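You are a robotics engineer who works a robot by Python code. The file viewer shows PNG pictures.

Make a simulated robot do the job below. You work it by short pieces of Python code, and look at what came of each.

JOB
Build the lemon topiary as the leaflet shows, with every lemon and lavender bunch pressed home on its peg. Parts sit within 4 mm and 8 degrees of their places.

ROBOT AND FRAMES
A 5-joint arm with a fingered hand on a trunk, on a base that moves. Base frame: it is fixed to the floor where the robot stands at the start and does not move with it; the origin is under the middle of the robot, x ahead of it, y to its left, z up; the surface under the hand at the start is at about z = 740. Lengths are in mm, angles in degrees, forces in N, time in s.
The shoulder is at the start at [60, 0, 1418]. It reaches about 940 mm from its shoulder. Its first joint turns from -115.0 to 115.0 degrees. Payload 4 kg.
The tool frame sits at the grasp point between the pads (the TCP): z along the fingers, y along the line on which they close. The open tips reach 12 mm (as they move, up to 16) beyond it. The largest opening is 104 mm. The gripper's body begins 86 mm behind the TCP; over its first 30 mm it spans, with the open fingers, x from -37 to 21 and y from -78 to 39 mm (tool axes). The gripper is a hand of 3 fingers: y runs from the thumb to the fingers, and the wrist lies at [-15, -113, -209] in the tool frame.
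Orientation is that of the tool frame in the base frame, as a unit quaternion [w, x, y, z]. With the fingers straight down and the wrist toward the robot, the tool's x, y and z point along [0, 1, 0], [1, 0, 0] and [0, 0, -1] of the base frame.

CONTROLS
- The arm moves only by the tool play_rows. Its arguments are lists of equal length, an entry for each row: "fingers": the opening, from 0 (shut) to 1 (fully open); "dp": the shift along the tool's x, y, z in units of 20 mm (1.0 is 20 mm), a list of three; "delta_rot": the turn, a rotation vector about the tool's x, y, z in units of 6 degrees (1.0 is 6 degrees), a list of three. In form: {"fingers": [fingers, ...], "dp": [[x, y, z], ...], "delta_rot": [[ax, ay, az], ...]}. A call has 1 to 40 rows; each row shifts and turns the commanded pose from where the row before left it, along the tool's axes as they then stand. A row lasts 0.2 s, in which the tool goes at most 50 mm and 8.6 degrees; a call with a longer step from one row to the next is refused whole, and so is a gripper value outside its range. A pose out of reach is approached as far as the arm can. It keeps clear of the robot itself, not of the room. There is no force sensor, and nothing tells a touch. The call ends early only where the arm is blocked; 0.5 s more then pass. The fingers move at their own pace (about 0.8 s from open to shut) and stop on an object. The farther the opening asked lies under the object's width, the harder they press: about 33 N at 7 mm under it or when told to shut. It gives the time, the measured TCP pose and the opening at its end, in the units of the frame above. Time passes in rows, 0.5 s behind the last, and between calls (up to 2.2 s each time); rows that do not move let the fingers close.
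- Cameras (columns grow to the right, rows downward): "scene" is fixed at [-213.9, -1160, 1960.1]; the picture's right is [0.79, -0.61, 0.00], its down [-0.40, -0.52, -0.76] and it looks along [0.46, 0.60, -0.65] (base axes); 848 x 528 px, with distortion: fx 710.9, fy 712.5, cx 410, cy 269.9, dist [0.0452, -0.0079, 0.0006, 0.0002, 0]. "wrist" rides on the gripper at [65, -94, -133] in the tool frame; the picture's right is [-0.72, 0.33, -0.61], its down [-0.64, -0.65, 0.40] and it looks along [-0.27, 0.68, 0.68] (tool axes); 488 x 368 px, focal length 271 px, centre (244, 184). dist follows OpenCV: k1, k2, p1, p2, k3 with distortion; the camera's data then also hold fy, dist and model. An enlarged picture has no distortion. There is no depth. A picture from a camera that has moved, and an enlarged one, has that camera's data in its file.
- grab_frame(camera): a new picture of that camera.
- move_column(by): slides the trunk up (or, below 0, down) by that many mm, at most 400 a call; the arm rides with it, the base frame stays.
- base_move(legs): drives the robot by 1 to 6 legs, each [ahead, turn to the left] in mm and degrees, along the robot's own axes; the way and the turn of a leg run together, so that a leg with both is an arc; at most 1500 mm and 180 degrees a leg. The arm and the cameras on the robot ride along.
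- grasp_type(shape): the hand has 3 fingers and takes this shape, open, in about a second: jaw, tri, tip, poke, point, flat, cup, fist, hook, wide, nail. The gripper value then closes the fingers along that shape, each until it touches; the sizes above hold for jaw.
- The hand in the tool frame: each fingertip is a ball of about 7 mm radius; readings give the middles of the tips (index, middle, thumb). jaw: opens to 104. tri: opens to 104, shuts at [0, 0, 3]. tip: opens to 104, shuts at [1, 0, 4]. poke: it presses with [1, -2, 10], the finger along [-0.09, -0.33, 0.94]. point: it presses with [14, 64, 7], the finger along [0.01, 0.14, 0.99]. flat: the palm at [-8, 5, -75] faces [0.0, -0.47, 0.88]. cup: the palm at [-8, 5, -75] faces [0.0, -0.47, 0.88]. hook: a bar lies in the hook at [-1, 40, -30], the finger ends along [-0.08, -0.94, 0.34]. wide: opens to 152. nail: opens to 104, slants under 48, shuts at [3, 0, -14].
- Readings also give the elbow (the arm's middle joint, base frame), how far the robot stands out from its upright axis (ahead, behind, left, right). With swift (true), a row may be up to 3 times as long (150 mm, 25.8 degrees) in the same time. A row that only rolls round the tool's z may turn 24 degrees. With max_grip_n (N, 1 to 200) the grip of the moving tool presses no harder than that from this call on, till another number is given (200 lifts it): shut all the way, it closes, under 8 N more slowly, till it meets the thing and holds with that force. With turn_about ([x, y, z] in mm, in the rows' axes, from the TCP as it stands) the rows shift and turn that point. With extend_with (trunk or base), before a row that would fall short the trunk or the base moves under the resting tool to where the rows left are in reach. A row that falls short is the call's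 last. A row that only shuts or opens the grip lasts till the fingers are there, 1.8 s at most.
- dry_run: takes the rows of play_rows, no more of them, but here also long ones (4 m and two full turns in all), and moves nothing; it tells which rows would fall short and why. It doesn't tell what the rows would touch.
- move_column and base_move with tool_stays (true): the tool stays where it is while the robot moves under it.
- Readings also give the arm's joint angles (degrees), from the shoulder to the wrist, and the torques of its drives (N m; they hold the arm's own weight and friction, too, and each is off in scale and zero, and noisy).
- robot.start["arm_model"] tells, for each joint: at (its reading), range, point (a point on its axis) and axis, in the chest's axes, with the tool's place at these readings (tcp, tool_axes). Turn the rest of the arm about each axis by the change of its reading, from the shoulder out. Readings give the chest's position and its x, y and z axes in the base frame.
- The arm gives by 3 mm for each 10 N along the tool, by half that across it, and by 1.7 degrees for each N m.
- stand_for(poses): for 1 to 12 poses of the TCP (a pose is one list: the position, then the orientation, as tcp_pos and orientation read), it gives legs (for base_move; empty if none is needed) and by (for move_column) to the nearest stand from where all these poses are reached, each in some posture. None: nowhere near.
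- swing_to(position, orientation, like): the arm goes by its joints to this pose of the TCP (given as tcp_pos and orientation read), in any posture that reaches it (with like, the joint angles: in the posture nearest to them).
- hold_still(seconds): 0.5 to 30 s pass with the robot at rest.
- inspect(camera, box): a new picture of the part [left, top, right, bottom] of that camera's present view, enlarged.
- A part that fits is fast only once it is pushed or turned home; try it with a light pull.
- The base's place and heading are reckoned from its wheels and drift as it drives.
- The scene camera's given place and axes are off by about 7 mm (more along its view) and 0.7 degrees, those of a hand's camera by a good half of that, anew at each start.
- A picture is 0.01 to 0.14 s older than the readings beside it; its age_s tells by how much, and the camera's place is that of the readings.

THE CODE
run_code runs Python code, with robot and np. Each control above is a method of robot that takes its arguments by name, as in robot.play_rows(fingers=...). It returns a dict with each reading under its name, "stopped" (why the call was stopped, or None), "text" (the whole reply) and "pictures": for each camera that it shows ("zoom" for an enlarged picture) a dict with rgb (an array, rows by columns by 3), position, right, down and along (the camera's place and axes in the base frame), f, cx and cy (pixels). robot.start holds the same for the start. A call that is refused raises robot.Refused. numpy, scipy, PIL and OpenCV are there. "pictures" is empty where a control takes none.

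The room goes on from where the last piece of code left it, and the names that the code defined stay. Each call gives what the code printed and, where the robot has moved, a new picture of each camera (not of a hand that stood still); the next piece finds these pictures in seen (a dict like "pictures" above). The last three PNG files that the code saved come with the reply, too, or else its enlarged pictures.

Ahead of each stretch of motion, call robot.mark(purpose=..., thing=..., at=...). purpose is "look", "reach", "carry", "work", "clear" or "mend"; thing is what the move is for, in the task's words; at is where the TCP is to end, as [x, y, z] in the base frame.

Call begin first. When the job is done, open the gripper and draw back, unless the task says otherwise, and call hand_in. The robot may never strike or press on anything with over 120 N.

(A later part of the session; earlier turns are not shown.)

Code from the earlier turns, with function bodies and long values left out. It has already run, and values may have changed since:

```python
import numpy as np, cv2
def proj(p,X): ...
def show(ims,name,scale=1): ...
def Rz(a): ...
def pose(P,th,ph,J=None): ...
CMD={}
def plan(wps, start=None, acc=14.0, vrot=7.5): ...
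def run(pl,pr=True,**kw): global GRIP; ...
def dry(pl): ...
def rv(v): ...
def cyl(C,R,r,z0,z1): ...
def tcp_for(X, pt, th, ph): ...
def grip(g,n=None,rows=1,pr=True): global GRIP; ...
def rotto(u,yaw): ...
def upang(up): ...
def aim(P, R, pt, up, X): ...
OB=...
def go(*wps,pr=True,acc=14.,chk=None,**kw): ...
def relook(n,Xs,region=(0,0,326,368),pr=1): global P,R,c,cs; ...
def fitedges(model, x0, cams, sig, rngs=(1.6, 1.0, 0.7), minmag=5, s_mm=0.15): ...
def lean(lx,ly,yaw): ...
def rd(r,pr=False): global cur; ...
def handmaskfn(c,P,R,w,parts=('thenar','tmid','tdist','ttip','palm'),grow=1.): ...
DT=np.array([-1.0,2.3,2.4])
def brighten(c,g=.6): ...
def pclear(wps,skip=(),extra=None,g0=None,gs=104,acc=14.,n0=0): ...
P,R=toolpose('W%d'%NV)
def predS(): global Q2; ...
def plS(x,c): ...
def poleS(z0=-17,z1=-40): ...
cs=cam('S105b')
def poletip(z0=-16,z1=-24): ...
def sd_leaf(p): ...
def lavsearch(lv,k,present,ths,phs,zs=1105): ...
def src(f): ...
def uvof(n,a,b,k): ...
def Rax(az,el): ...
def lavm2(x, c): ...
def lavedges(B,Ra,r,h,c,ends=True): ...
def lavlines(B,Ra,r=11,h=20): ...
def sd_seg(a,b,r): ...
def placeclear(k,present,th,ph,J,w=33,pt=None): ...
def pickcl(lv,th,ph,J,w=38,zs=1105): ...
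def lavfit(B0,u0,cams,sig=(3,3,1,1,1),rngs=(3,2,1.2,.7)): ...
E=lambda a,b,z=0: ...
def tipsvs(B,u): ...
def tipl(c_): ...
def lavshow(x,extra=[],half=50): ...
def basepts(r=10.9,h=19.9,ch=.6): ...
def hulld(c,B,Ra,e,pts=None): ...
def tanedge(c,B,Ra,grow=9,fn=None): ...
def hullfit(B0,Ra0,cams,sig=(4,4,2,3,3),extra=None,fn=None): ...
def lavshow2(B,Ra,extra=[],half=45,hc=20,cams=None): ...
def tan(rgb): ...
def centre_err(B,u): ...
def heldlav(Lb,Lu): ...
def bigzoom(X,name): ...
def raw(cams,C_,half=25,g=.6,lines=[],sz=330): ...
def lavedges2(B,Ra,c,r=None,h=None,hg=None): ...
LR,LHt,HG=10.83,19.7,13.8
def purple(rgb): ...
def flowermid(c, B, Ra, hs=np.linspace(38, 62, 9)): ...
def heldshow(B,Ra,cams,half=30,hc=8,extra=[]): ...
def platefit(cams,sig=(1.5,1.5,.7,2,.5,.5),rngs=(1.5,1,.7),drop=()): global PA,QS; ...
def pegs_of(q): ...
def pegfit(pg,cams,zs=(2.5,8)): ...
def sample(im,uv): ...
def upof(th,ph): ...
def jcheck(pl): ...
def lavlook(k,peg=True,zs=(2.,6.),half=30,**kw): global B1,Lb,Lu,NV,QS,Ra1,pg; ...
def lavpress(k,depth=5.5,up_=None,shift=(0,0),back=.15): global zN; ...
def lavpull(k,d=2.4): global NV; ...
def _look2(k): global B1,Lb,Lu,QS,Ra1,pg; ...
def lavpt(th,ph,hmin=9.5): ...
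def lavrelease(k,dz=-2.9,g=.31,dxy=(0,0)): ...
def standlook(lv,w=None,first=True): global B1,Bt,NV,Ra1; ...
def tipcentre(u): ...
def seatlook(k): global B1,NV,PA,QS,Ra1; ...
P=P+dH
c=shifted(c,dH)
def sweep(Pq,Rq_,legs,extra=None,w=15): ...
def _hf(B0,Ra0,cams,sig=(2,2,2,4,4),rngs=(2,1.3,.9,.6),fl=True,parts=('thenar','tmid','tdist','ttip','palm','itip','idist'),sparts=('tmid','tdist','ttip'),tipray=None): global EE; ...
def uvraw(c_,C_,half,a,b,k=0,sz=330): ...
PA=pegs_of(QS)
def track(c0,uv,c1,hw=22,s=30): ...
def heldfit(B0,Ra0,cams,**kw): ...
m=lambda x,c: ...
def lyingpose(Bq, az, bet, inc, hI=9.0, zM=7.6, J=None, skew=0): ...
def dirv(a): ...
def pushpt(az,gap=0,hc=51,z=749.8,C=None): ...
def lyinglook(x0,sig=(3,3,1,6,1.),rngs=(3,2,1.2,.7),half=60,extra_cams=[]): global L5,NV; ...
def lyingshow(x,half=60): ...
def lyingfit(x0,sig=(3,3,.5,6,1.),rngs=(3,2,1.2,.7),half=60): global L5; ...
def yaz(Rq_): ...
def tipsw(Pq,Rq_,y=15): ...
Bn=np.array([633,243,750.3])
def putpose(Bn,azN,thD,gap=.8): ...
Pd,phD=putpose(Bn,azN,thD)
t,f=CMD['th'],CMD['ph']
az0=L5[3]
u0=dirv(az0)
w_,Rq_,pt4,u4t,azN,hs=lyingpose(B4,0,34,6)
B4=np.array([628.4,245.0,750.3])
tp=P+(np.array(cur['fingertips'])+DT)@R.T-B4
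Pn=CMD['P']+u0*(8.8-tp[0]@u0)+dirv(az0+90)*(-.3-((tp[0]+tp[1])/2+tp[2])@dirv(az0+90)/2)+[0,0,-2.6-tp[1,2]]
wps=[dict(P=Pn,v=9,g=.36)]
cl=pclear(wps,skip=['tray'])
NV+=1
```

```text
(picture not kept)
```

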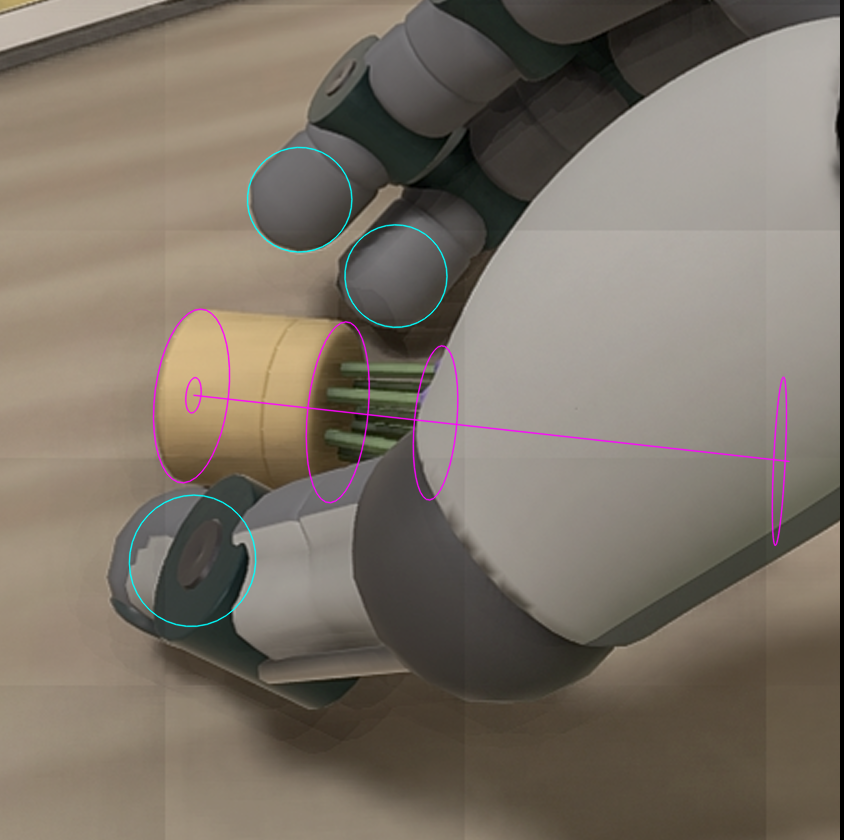

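```python
grip(0,11,rows=2);B4=np.array([627.6,244.9,750.4])
NV+=1;relook(NV,B4,region=(0,0,488,368));lyingfit(np.r_[B4,-115.3,0],sig=(2,2,1,4,4),rngs=(2,1.2,.7),half=50)
```

```text
t 449.2 grip 14.1 [[7.3, 11.5, 4.2], [-11.6, 15.6, 3.8], [0.5, -13.7, 2.7]] None
W141 13 marks; view [-0.83 -0.74 -0.65  0.08  0.08 -0.05] hand-cmd [-1.34 -0.29 -0.73]
lying [ 627.54  244.96  750.15 -112.01   -1.11] [0.84 0.11 0.6  0.68 0.56] [24] 0.04
tips along,left,up [[8.0, 11.2, 10.7], [19.6, 15.9, -4.2], [10.8, -13.7, 3.3]]
at 449 s; pictures: scene, wrist, t.png, a.png
```

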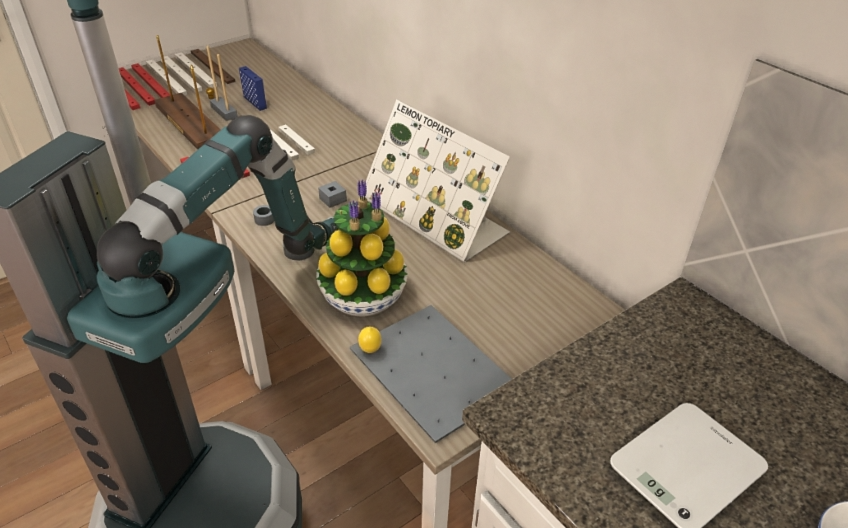

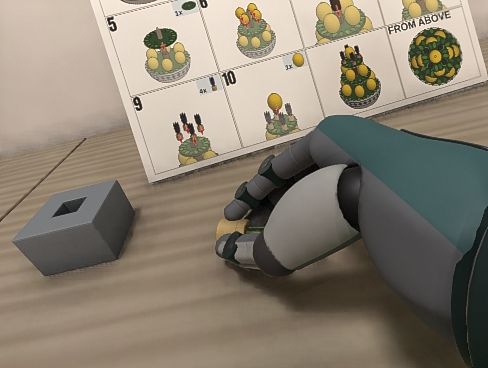

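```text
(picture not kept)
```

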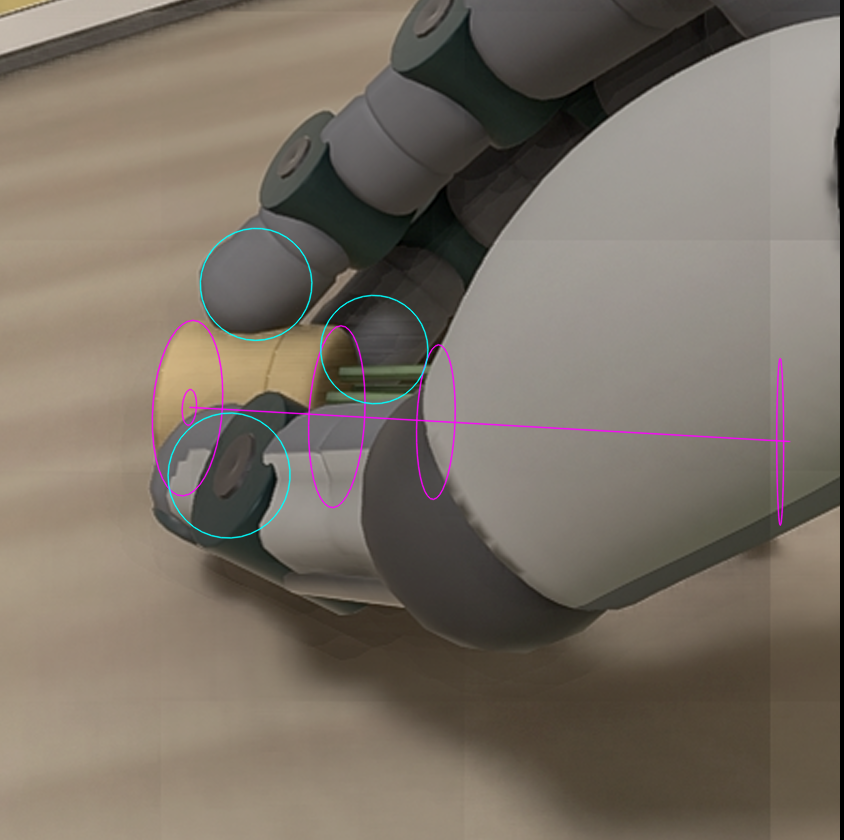

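```python
Lb=R.T@(L5[:3]-P);Lu=R.T@Rax(L5[3],0)[:,2];print(Lb,Lu,upang(Lu));del OB['lv4']
robot.mark(purpose='carry',thing='lavender bunch',at=(PA[135]+[0,0,18]).tolist());go(dict(d=[0,2,26],v=12))
NV+=1;relook(NV,B4,region=(0,0,488,368));u_=R@Lu;lyingfit(np.r_[P+R@Lb,np.degrees(np.arctan2(u_[1],u_[0])),0],sig=(1.5,1.5,1.5,4,6),rngs=(2,1.2,.7),half=50);print(P+R@Lb,cur['fingertips'])
```

```text
[ 2.46  0.78 17.74] [-0.57  0.09 -0.82] (np.float64(36.76393078012147), np.float64(-44.931874674988165))
t 450.2 rows 3 P [616.83 237.55 783.9 ] err [ 0.93 -1.79 -0.75] ang [19.17 22.46 62.99] aerr [-0.07  0.05 -0.12] grip 13.3 tq [-0.85, -21.0, -4.87, -1.04, 0.0] 
W142 15 marks; view [-1.8  -0.   -0.6   0.05  0.05 -0.03] hand-cmd [-1.08 -1.34 -0.71]
lying [ 627.99  245.83  775.36 -113.28   -1.3 ] [1.07 0.12 0.74 0.92 0.76] [25] 0.08
tips along,left,up [[8.8, 9.8, 11.0], [19.3, 15.9, -3.4], [11.2, -13.9, 4.1]]
[627.51 245.93 776.15] [[6.3, 10.4, 3.5], [-11.6, 15.6, 3.8], [0.5, -13.7, 2.7]]
at 450 s; pictures: scene, wrist, t.png, a.png
```

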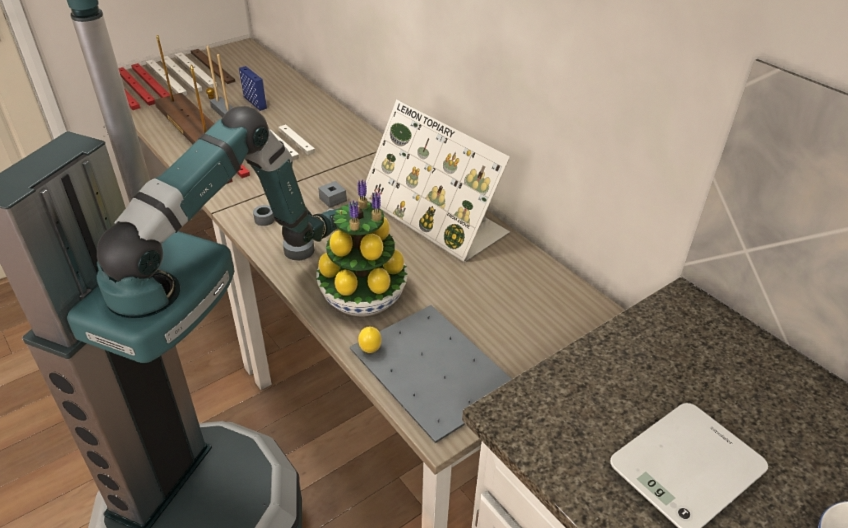

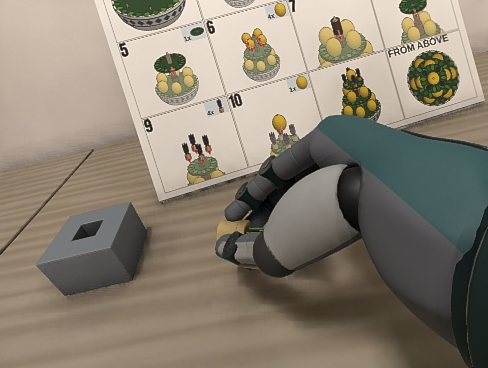

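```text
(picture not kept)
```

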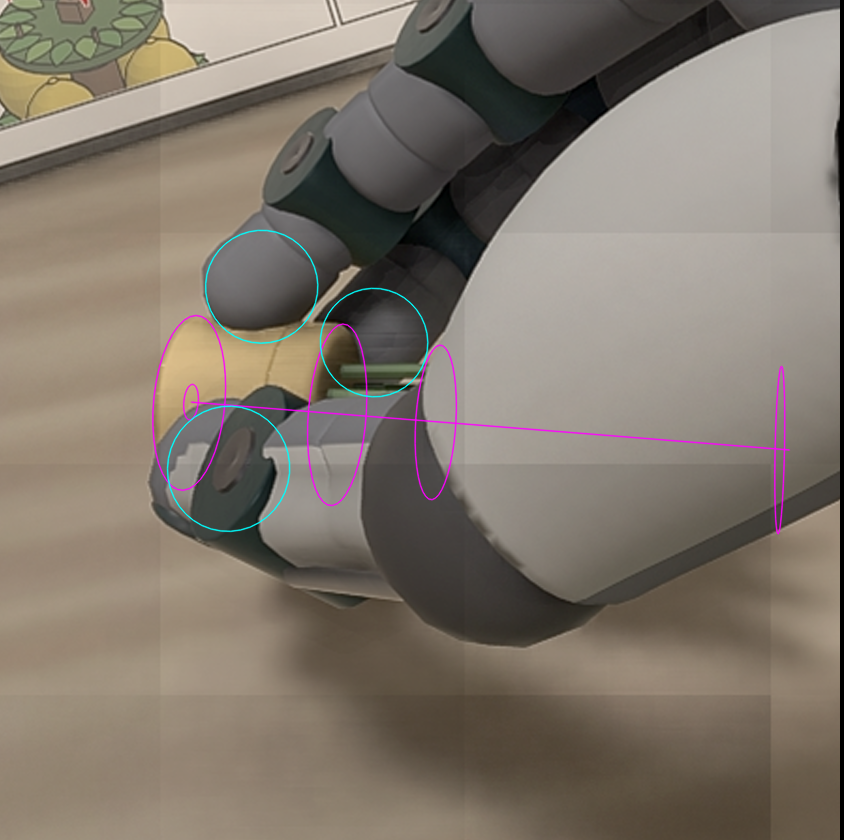

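```python
Lb=R.T@((P+R@Lb+L5[:3])/2-P);Lu=R.T@Rax(-112.8,-.8)[:,2];thc,phc=upang(Lu);print(Lb,thc,phc)
Ph,Rh=tcp_for(PA[135]+[0,0,11+7],Lb,thc,phc)
wps=[dict(d=[-8,6,70],th=30,ph=38,b=60,v=30),dict(P=[520,150,990],th=thc,ph=-25,b=80),dict(P=Ph+[-22,38,42],ph=phc,b=30,v=30),dict(P=Ph+[0,0,20],b=14,v=18),dict(P=Ph,v=10)]
cl=pclear(wps,skip=['tray'],extra=heldlav(Lb,Lu),g0=.13);print(cl);pl=plan(wps);print(len(pl),jcheck(pl),dry(pl));assert cl[0][0]>8 and dry(pl).startswith('every')
run(pl);NV+=1;relook(NV,PA[135]+[0,0,25],region=(0,0,488,368));B=P+R@Lb;Ra=rotto(R@Lu,0);print(cur['fingertips'])
show(raw([c,cs],B+[0,0,20],50,lines=cyl(B,Ra,LR,0,LHt)+[[B,B+72*Ra[:,2]]]+[(l,(255,255,0)) for l in cyl(PA[135],np.eye(3),2,0,11)]),'a.png')
```

```text
[ 2.15  0.98 18.03] 37.14785834662702 -46.40275700461311
[(13.8, 'smallplate', 'held', 171, 172), (19.7, 'pole', 'held', 171, 172), (24.9, 'A45', 'mdist', 170, 172), (26.1, 'polepeg', 'held', 170, 172), (26.9, 'table', 'held', 0, 172)]
24 (True, array([-80.,  -5., 103., -54., -46., 306.]), array([-64.,  64., 140.,  -8.,  61., 492.])) every row is in reach
t 455.4 rows 24 P [ 473.48    4.   1013.79] err [ 0.09 -2.32 -1.09] ang [  4.2   36.97 -46.72] aerr [ 0.01 -0.18 -0.31] grip 13.1 tq [-0.67, -8.98, -7.04, -0.87, 0.05] 
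W143 21 marks; view [-0.44 -0.08  0.54  0.07 -0.06  0.08] hand-cmd [ 0.08 -1.66 -0.21]
[[5.4, 10.1, 3.9], [-10.7, 16.4, 3.5], [-0.5, -15.5, 2.3]]
at 455 s; pictures: scene, wrist, t.png, a.png
```

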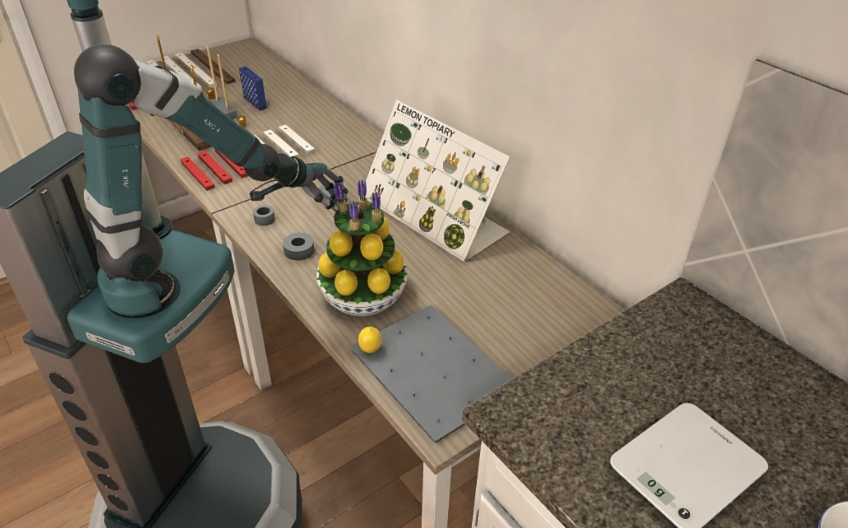

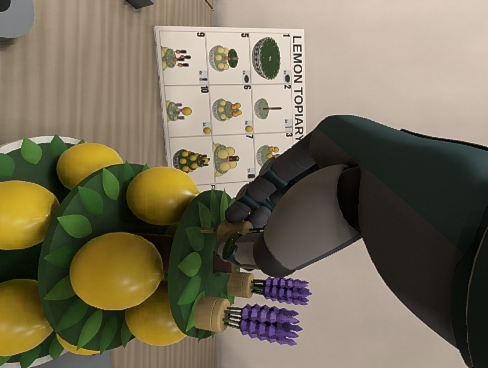

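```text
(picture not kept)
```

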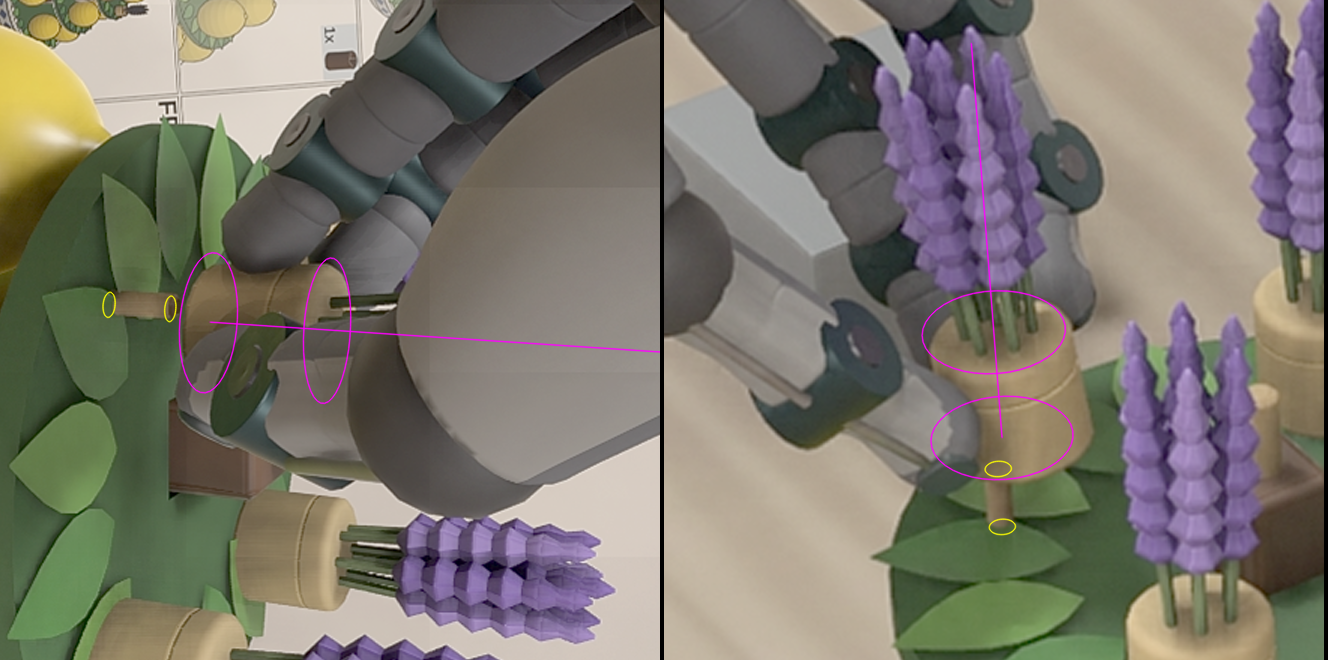

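```python
KW=dict(parts=('thenar','tmid','tdist','ttip','palm','itip','idist'),sparts=('tdist','ttip'));TIP0=None
B1,Ra1=heldfit(B+[1.6,-2.4,.3],rv(np.cross([0,0,1],[-4.5,6.5,0]))@Ra,[c,cs]);tipsvs(B1,Ra1[:,2]);Lb=R.T@(B1-P);Lu=R.T@Ra1[:,2]
QS=platefit([c,cs]);PA=pegs_of(QS);pg=pegfit(PA[135],[c,cs],zs=(2.5,7));print(pg-PA[135],Lb,upang(Lu),B1-pg)
heldshow(B1,Ra1,[c,cs],half=48,hc=25,extra=[(l,(255,255,0)) for l in cyl(pg,np.eye(3),2,0,11)])
```

```text
held [483.25  -8.47 999.17] axis [-4.45  6.58] sd [0.1  0.13 0.08 0.51 0.39] [24, 35] 9 med 0.08
tips (x,y,h | r) [((11.3), (11.8), (10.6), (16.3)), ((-2.7), (17.3), (19.0), (17.6)), ((6.9), (-14.1), (12.5), (15.7))]
plate [510.47 -33.38 981.15  -2.09   0.31  -0.17] [0.07 0.06 0.07 0.13 0.1  0.09] [50, 64] 0.15
peg [481.75  -2.57] [0.07 0.05] [12, 12] 0.04
[-0.05 -0.02  0.  ] [-1.21 -0.25 19.99] (np.float64(40.59372348864781), np.float64(-37.62766039221115)) [ 1.5  -5.9  17.78]
at 455 s; pictures: a.png
```

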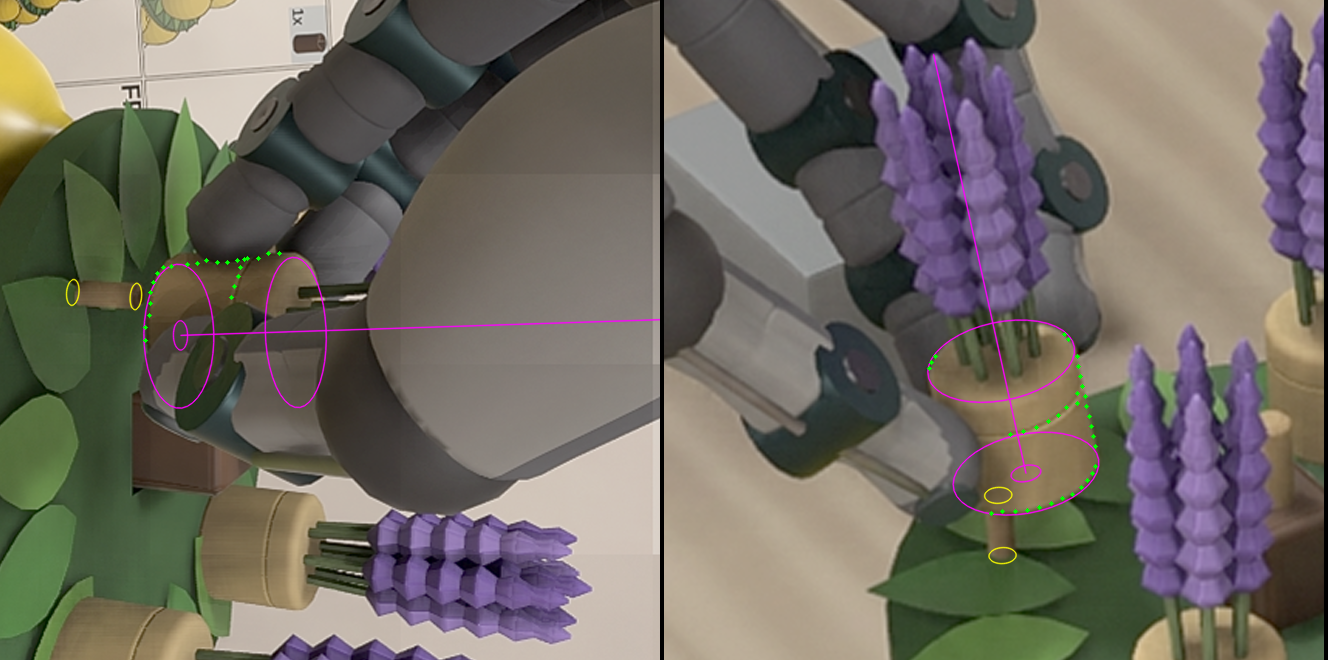

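```python
L_=cyl(B1,Ra1,LR,0,LHt);A45=[(l,(0,255,255)) for l in cyl(PA[45],np.eye(3),LR,0,LHt)]
show(raw([c],B1+[0,0,8],20,g=.55,sz=330)+raw([c],B1+[0,0,8],20,g=.55,lines=L_+A45,sz=330),'a.png')
```

```text
at 455 s; pictures: a.png
```

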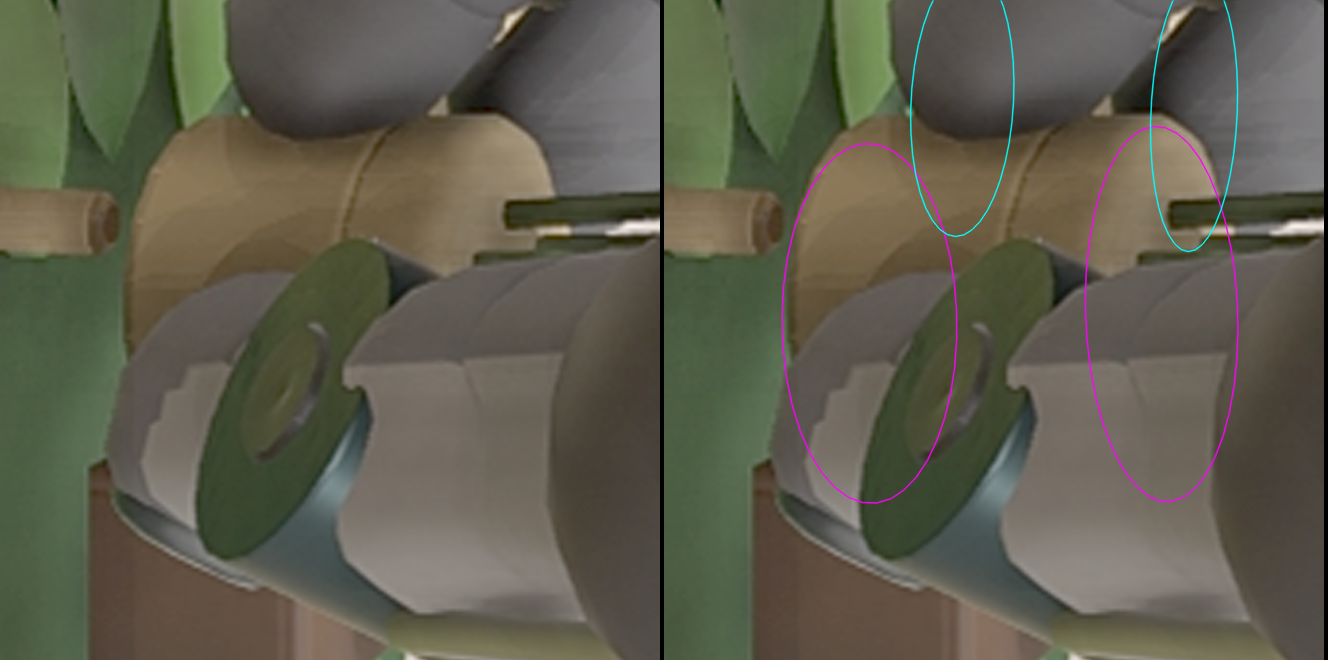

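```python
_hm=handmaskfn
def handmaskfn(c,P,R,w,parts=('thenar','tmid','tdist','ttip','palm'),grow=1.):
    f0=_hm(c,P,R,w,parts,grow)
    if 'itip' not in parts or np.linalg.norm(c['position']-P)>600: return f0
    X=P+R@np.array(cur['fingertips'][0]);uv=proj(c,X);rr=8.6*c['f']/((X-c['position'])@c['along'])
    return lambda e:f0(e)&(np.linalg.norm(e-uv,axis=1)>rr)
upw=-c['down']*1.5
B1,Ra1=heldfit(B1+upw,rv(np.cross(Ra1[:,2],c['down'])*2)@Ra1,[c,cs],rngs=(1.2,.9,.6));tipsvs(B1,Ra1[:,2]);Lb=R.T@(B1-P);Lu=R.T@Ra1[:,2];print(Lb,upang(Lu),B1-pg)
heldshow(B1,Ra1,[c,cs],half=26,hc=10,extra=[(l,(255,255,0)) for l in cyl(pg,np.eye(3),2,0,11)])
```

```text
held [483.88  -7.37 998.67] axis [-5.1   5.09] sd [0.14 0.23 0.08 0.69 0.42] [12, 34] 9 med 0.08
tips (x,y,h | r) [((10.9), (10.9), (10.6), (15.4)), ((-3.0), (16.6), (19.0), (16.9)), ((6.5), (-15.0), (13.2), (16.3))]
[-0.5   0.9  20.19] (np.float64(41.46068791114954), np.float64(-39.46167373686739)) [ 2.13 -4.79 17.28]
at 455 s; pictures: a.png
```

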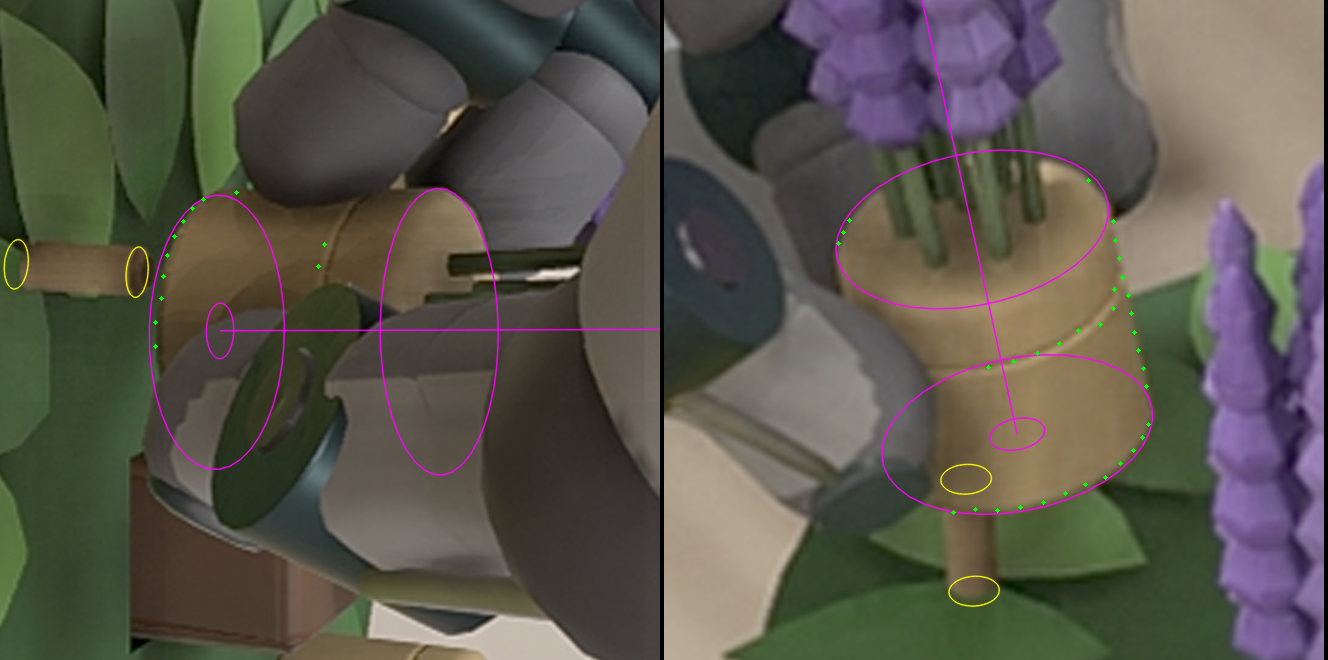

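```python
w_=aim(P,R,Lb,upof(41.5,-39.),pg);wp=dict(w_,P=w_['P']+[0,0,13.2],v=4)
cl=pclear([wp,dict(P=w_['P']-[0,0,3])],g0=.13,skip=['smallplate','tray']);print(w_,cl);assert cl[0][0]>4
robot.mark(purpose='carry',thing='lavender bunch',at=wp['P'].tolist());go(wp,acc=8)
KW['rngs']=(1.3,.9,.6);lavlook(135,zs=(1.5,6.5),half=28)
```

```text
{'P': array([473.33,  10.18, 999.06]), 'th': np.float64(41.756529075901945), 'ph': np.float64(-38.719934934213704)} [(22.6, 'pole', 'mtip', 14, 15), (23.4, 'A45', 'mdist', 13, 15), (27.9, 'onB90', 'itip', 14, 15), (29.1, 'polepeg', 'mtip', 0, 15), (32.3, 'onB180', 'ttip', 14, 15)]
t 458.5 rows 13 P [ 473.59    8.78 1011.45] err [ 0.27 -1.4  -0.81] ang [  4.05  41.7  -38.97] aerr [-0.02 -0.06 -0.25] grip 13.6 tq [-1.15, -9.53, -7.56, -0.83, 0.07] 
W144 26 marks; view [-0.1  -0.58  0.98  0.07 -0.14 -0.02] hand-cmd [ 0.45 -0.84  0.36]
held [482.31  -1.51 995.09] axis [-0.09 -2.68] sd [0.16 0.21 0.08 0.57 0.43] [18, 36] 9 med 0.08
tips (x,y,h | r) [((11.4), (11.0), (10.6), (15.8)), ((-2.9), (15.2), (19.6), (15.5)), ((7.2), (-13.9), (12.5), (15.6))]
plate [510.68 -33.45 981.18  -1.99   0.37  -0.07] [0.08 0.06 0.06 0.13 0.1  0.07] [39, 62] 0.14
peg [481.29  -2.46] [0.08 0.06] [12, 12] 0.06
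base-peg [ 0.93  0.96 13.7 ] tilt vs plate [-0.46 -2.61] in tool [-0.31  1.26 20.17] [ 41.7 -42.4] grip 13.6
at 458 s; pictures: scene, wrist, t.png, a.png
```

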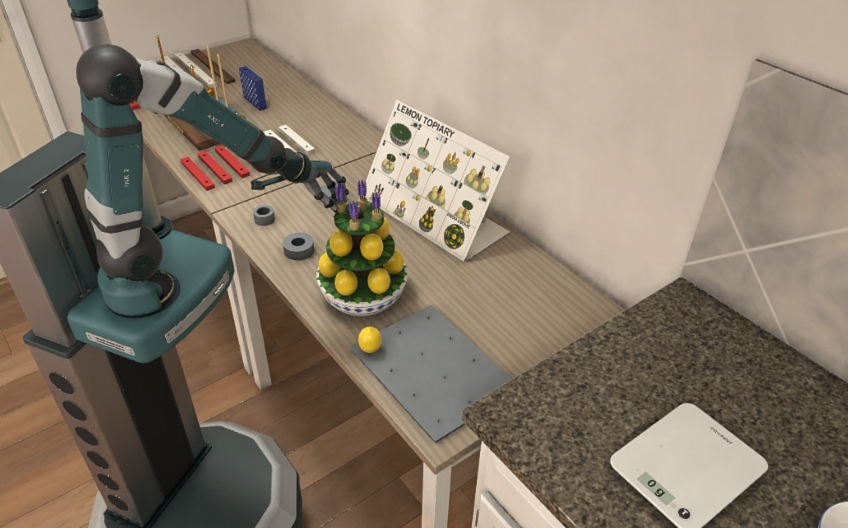

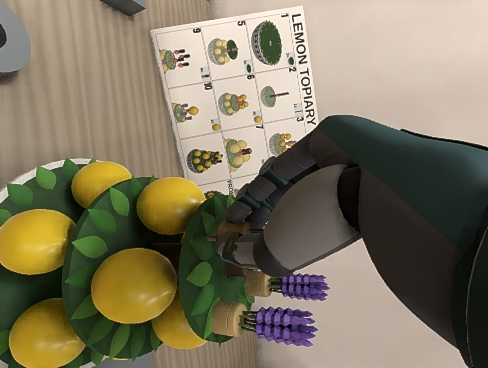

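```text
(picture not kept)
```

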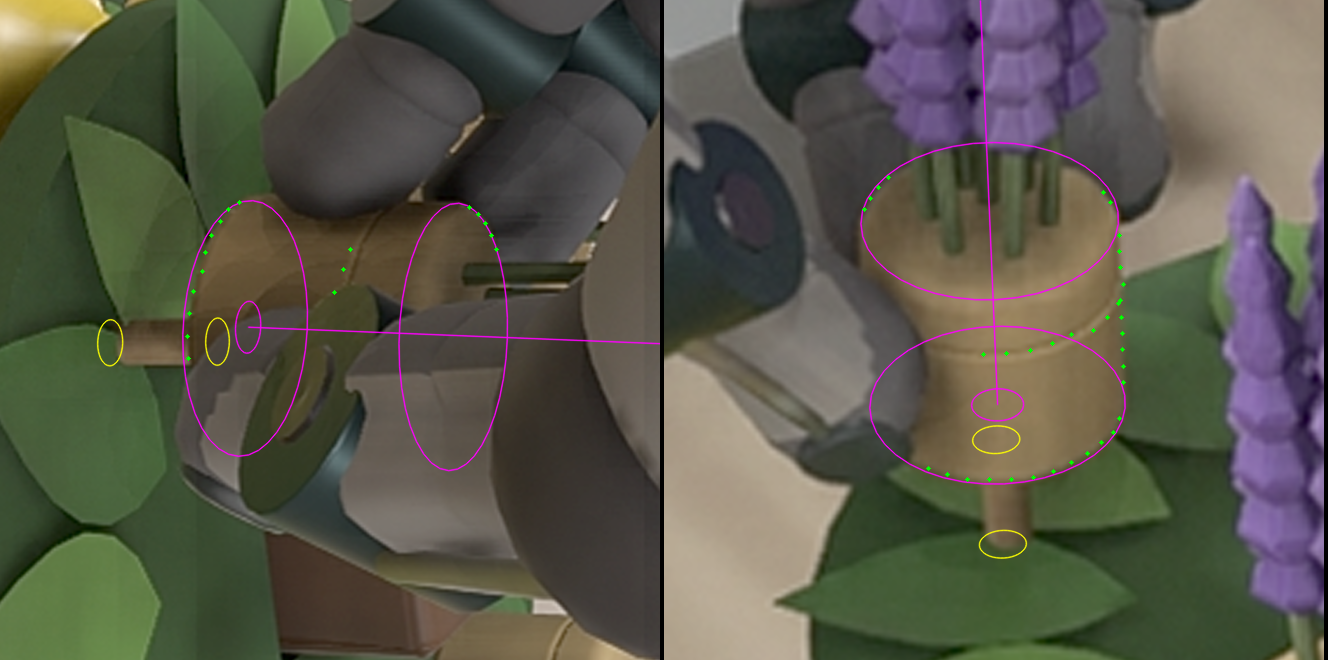

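```python
pg=pg+[.15,-.15,0];w_=aim(P,R,Lb,upof(41.6,-41.2),pg);wp=dict(w_,P=w_['P']+[0,-.6,12.4],v=3);print(wp,CMD['P'])
go(wp,acc=8);lavlook(135,zs=(1.5,6.),half=28)
```

```text
{'P': array([ 472.25,    8.79, 1010.75]), 'th': np.float64(41.80291771678439), 'ph': np.float64(-41.103872694710184), 'v': 3} [ 473.33   10.18 1012.26]
t 459.8 rows 5 P [ 471.34    6.89 1009.9 ] err [-0.91 -1.9  -0.85] ang [  4.2  41.7 -40.8] aerr [ 0.11 -0.1   0.3 ] grip 14.1 tq [-1.14, -9.04, -7.22, -0.89, 0.07] 
W145 25 marks; view [ 0.04  0.41  0.59  0.06 -0.15  0.05] hand-cmd [ 0.14 -0.07 -0.22]
held [481.14  -2.19 993.4 ] axis [-0.85 -0.  ] sd [0.14 0.17 0.07 0.59 0.44] [15, 37] 9 med 0.07
tips (x,y,h | r) [((10.5), (10.5), (10.3), (14.9)), ((-3.5), (15.0), (19.4), (15.4)), ((6.7), (-13.9), (11.7), (15.4))]
plate [510.84 -33.34 981.04  -1.6    0.33  -0.06] [0.07 0.05 0.06 0.11 0.08 0.07] [38, 61] 0.14
peg [481.2  -2.5] [0.11 0.06] [12, 12] 0.09
base-peg [-0.13  0.32 12.16] tilt vs plate [-1.18  0.06] in tool [-0.28  1.39 19.92] [ 42.4 -40.7] grip 14.1
at 460 s; pictures: scene, wrist, t.png, a.png
```

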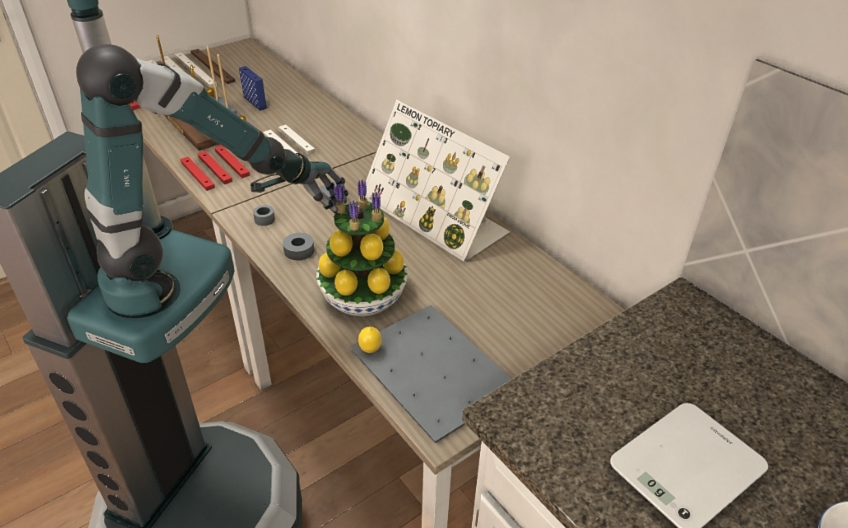

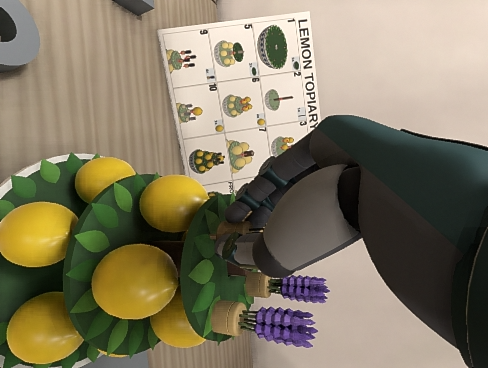

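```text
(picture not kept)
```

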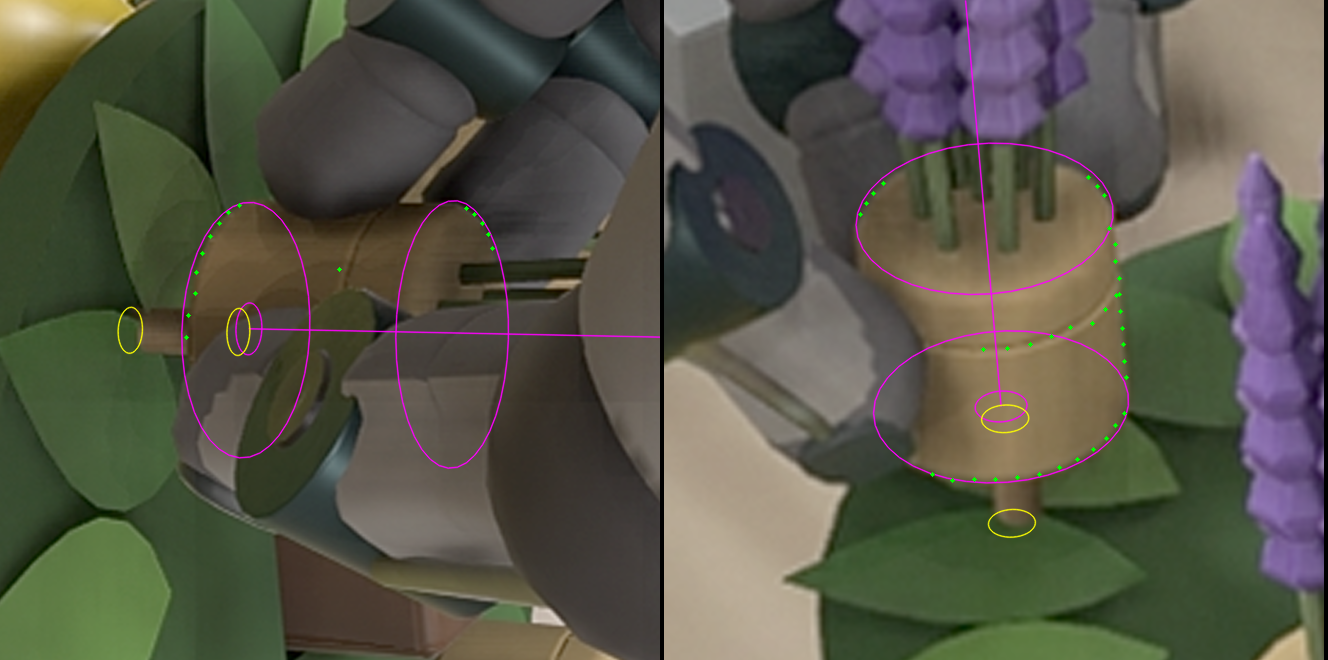

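```python
pg=np.array([481.6,-2.85,981.1]);KW['rngs']=(1.8,1.3,.9,.6)
lavpress(135,up_=upof(42.0,-40.8),depth=6.2,back=-.4)
```

```text
t 462.1 rows 10 P [472.81   8.33 997.05] err [-0.05  0.17 -1.06] ang [  4.14  42.05 -41.16] aerr [ 0.13 -0.18 -0.06] grip 12.1 tq [-0.39, -9.45, -7.7, -0.84, 0.03] 
dtq [ 0.75 -0.41 -0.48  0.05]
W146 25 marks; view [-0.21 -1.11  0.53 -0.01 -0.1   0.  ] hand-cmd [ 0.43 -0.63  0.23]
held [482.2   -4.55 981.2 ] axis [0.62 0.41] sd [0.14 0.13 0.07 0.42 0.36] [16, 39] 9 med 0.06
tips (x,y,h | r) [((13.4), (9.5), (9.2), (16.4)), ((-1.0), (16.7), (19.1), (16.7)), ((7.8), (-13.8), (11.4), (15.8))]
plate [512.12 -34.13 981.24  -1.91   0.44  -0.4 ] [0.11 0.07 0.07 0.26 0.09 0.1 ] [29, 52] 0.12
base-peg [-1.16 -1.16 -0.48] tilt vs plate [0.18 0.81] in tool [-1.07  1.12 20.34] [ 41.3 -40.7] grip 12.1
at 462 s; pictures: scene, wrist, t.png, a.png
```

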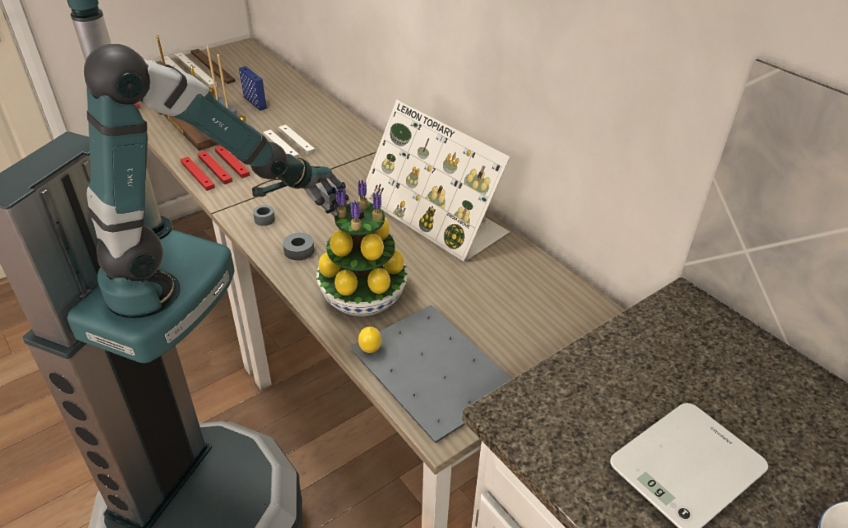

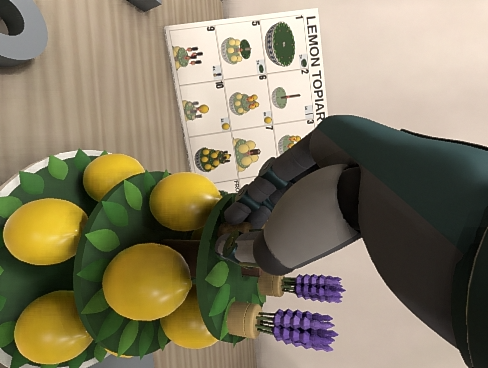

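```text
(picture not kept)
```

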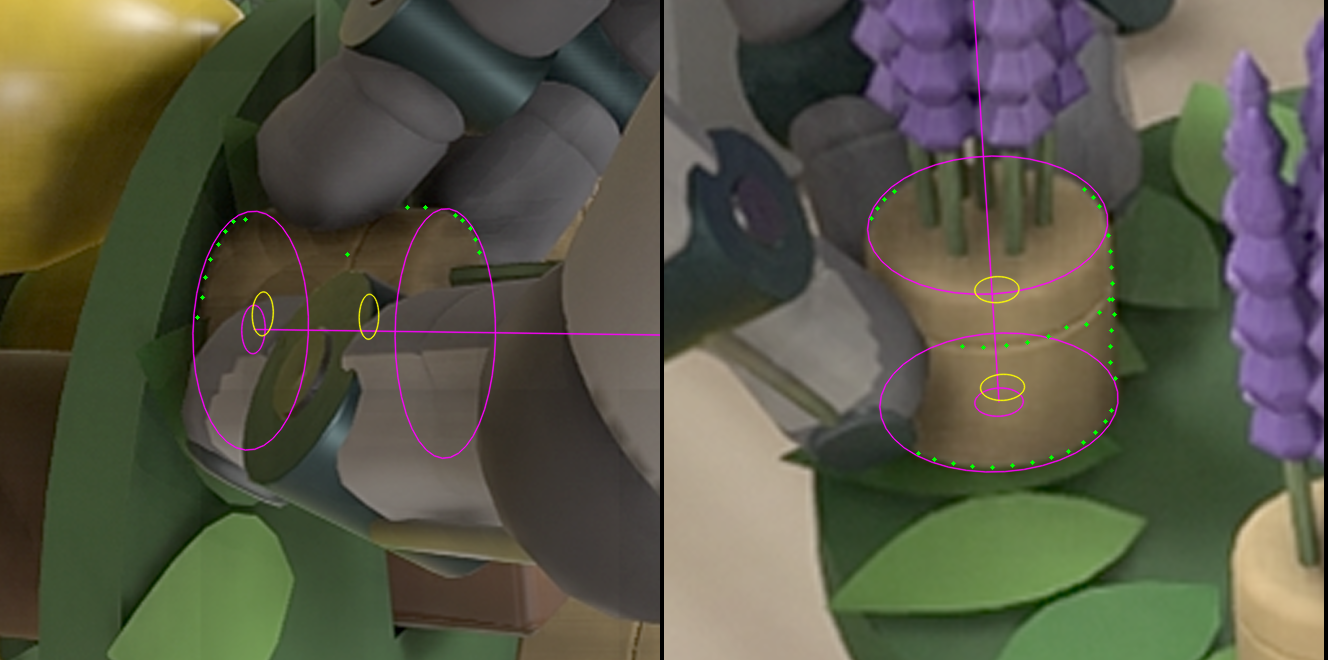

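```python
ONS=[45,225,315]
def plS2(x,c):
    Rr=lean(x[4],x[5],x[3]);cl=Rr.T@(c['position']-x[:3]);a0=np.arctan2(cl[1],cl[0]);A=[];B=[]
    for a,z in((a0+np.linspace(-1.2,1.2,25),-8.1),(a0+np.linspace(1.7,2*np.pi-1.7,16),0)):
        A.append(x[:3]+np.c_[58*np.cos(a),58*np.sin(a),0*a+z]@Rr.T);B.append(np.c_[-np.sin(a),np.cos(a),0*a]@Rr.T)
    for a in ONS:
        p_,t_=lavedges2(x[:3]+Rr@Rz(a)@[42.1,0,0],Rr,c);A.append(p_[:50]);B.append(t_[:50])
    return np.vstack(A),np.vstack(B)
def platefit(cams,sig=(1.5,1.5,1.5,2,2,2),rngs=(2,1.4,1,.7),drop=()):
    cb=[brighten(c_) for c_ in cams]
    for c_ in cb: c_['mask']=_hm(c_,P+R@DT,R,max(cur['grip_width'],12),parts=('thenar','tmid','tdist','ttip','palm','itip','idist','imid','mtip','mdist','mmid') if np.linalg.norm(c_['position']-P)<600 else ())
    q,sd,n,med=fitedges(plS2,QS,cb,np.array(sig,float),rngs=rngs,minmag=4);print('plate',q,sd,n,round(med,2));return q
def plSl(x):
    Rr=lean(x[4],x[5],x[3]);return cyl(x[:3],Rr,58,-8.1,0)+sum([cyl(x[:3]+Rr@Rz(a)@[42.1,0,0],Rr,LR,0,LHt) for a in ONS],[])
QS[3]=-.5;QS=platefit([c,cs]);Rr=lean(QS[4],QS[5],0);print('base-peg',Rr.T@(B1-pegs_of(QS)[135]),'tilt vs plate',np.degrees((Rr.T@Ra1[:,2])[:2]))
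lavpull(135,d=2.4)
```

```text
plate [512.02 -34.1  981.35   0.47   0.5   -0.25] [0.03 0.03 0.03 0.05 0.05 0.05] [97, 184] 0.17
base-peg [ 0.19  0.02 -0.54] tilt vs plate [0.12 0.66]
t 462.7 rows 2 P [472.48   6.21 999.21] err [-0.37 -1.95 -1.3 ] ang [  4.01  41.99 -41.29] aerr [-0.01 -0.24 -0.18] grip 12.0 tq [-1.09, -9.99, -7.79, -0.87, 0.11] 
W147 25 marks; view [ 0.13 -0.    0.19  0.07 -0.09  0.02] hand-cmd [ 0.75 -0.75 -0.13]
held [482.39  -4.53 983.  ] axis [ 1.63 -0.98] sd [0.13 0.14 0.06 0.44 0.37] [17, 38] 9 med 0.06
plate [512.32 -33.91 981.83   0.77   1.71  -1.52] [0.03 0.03 0.03 0.04 0.06 0.06] [97, 185] 0.17
base-peg [ 0.23  0.02 -0.5 ] tilt vs plate [-0.08  0.54] in tool [-0.74  1.1  20.43] grip 12.0
bunch moved [0.19 0.02 1.81] peg foot moved [0.16 0.01 1.77] plate [ 0.29  0.2   0.48  0.3   1.21 -1.27]
at 463 s; pictures: scene, wrist, t.png, a.png
```

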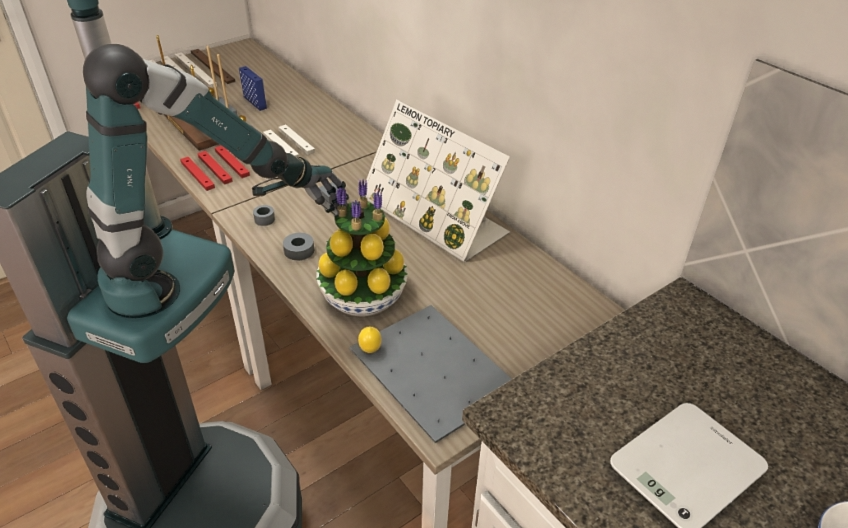

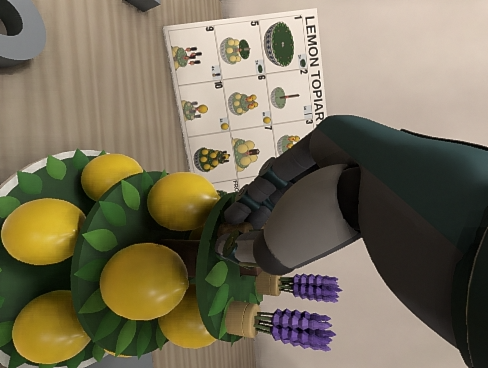

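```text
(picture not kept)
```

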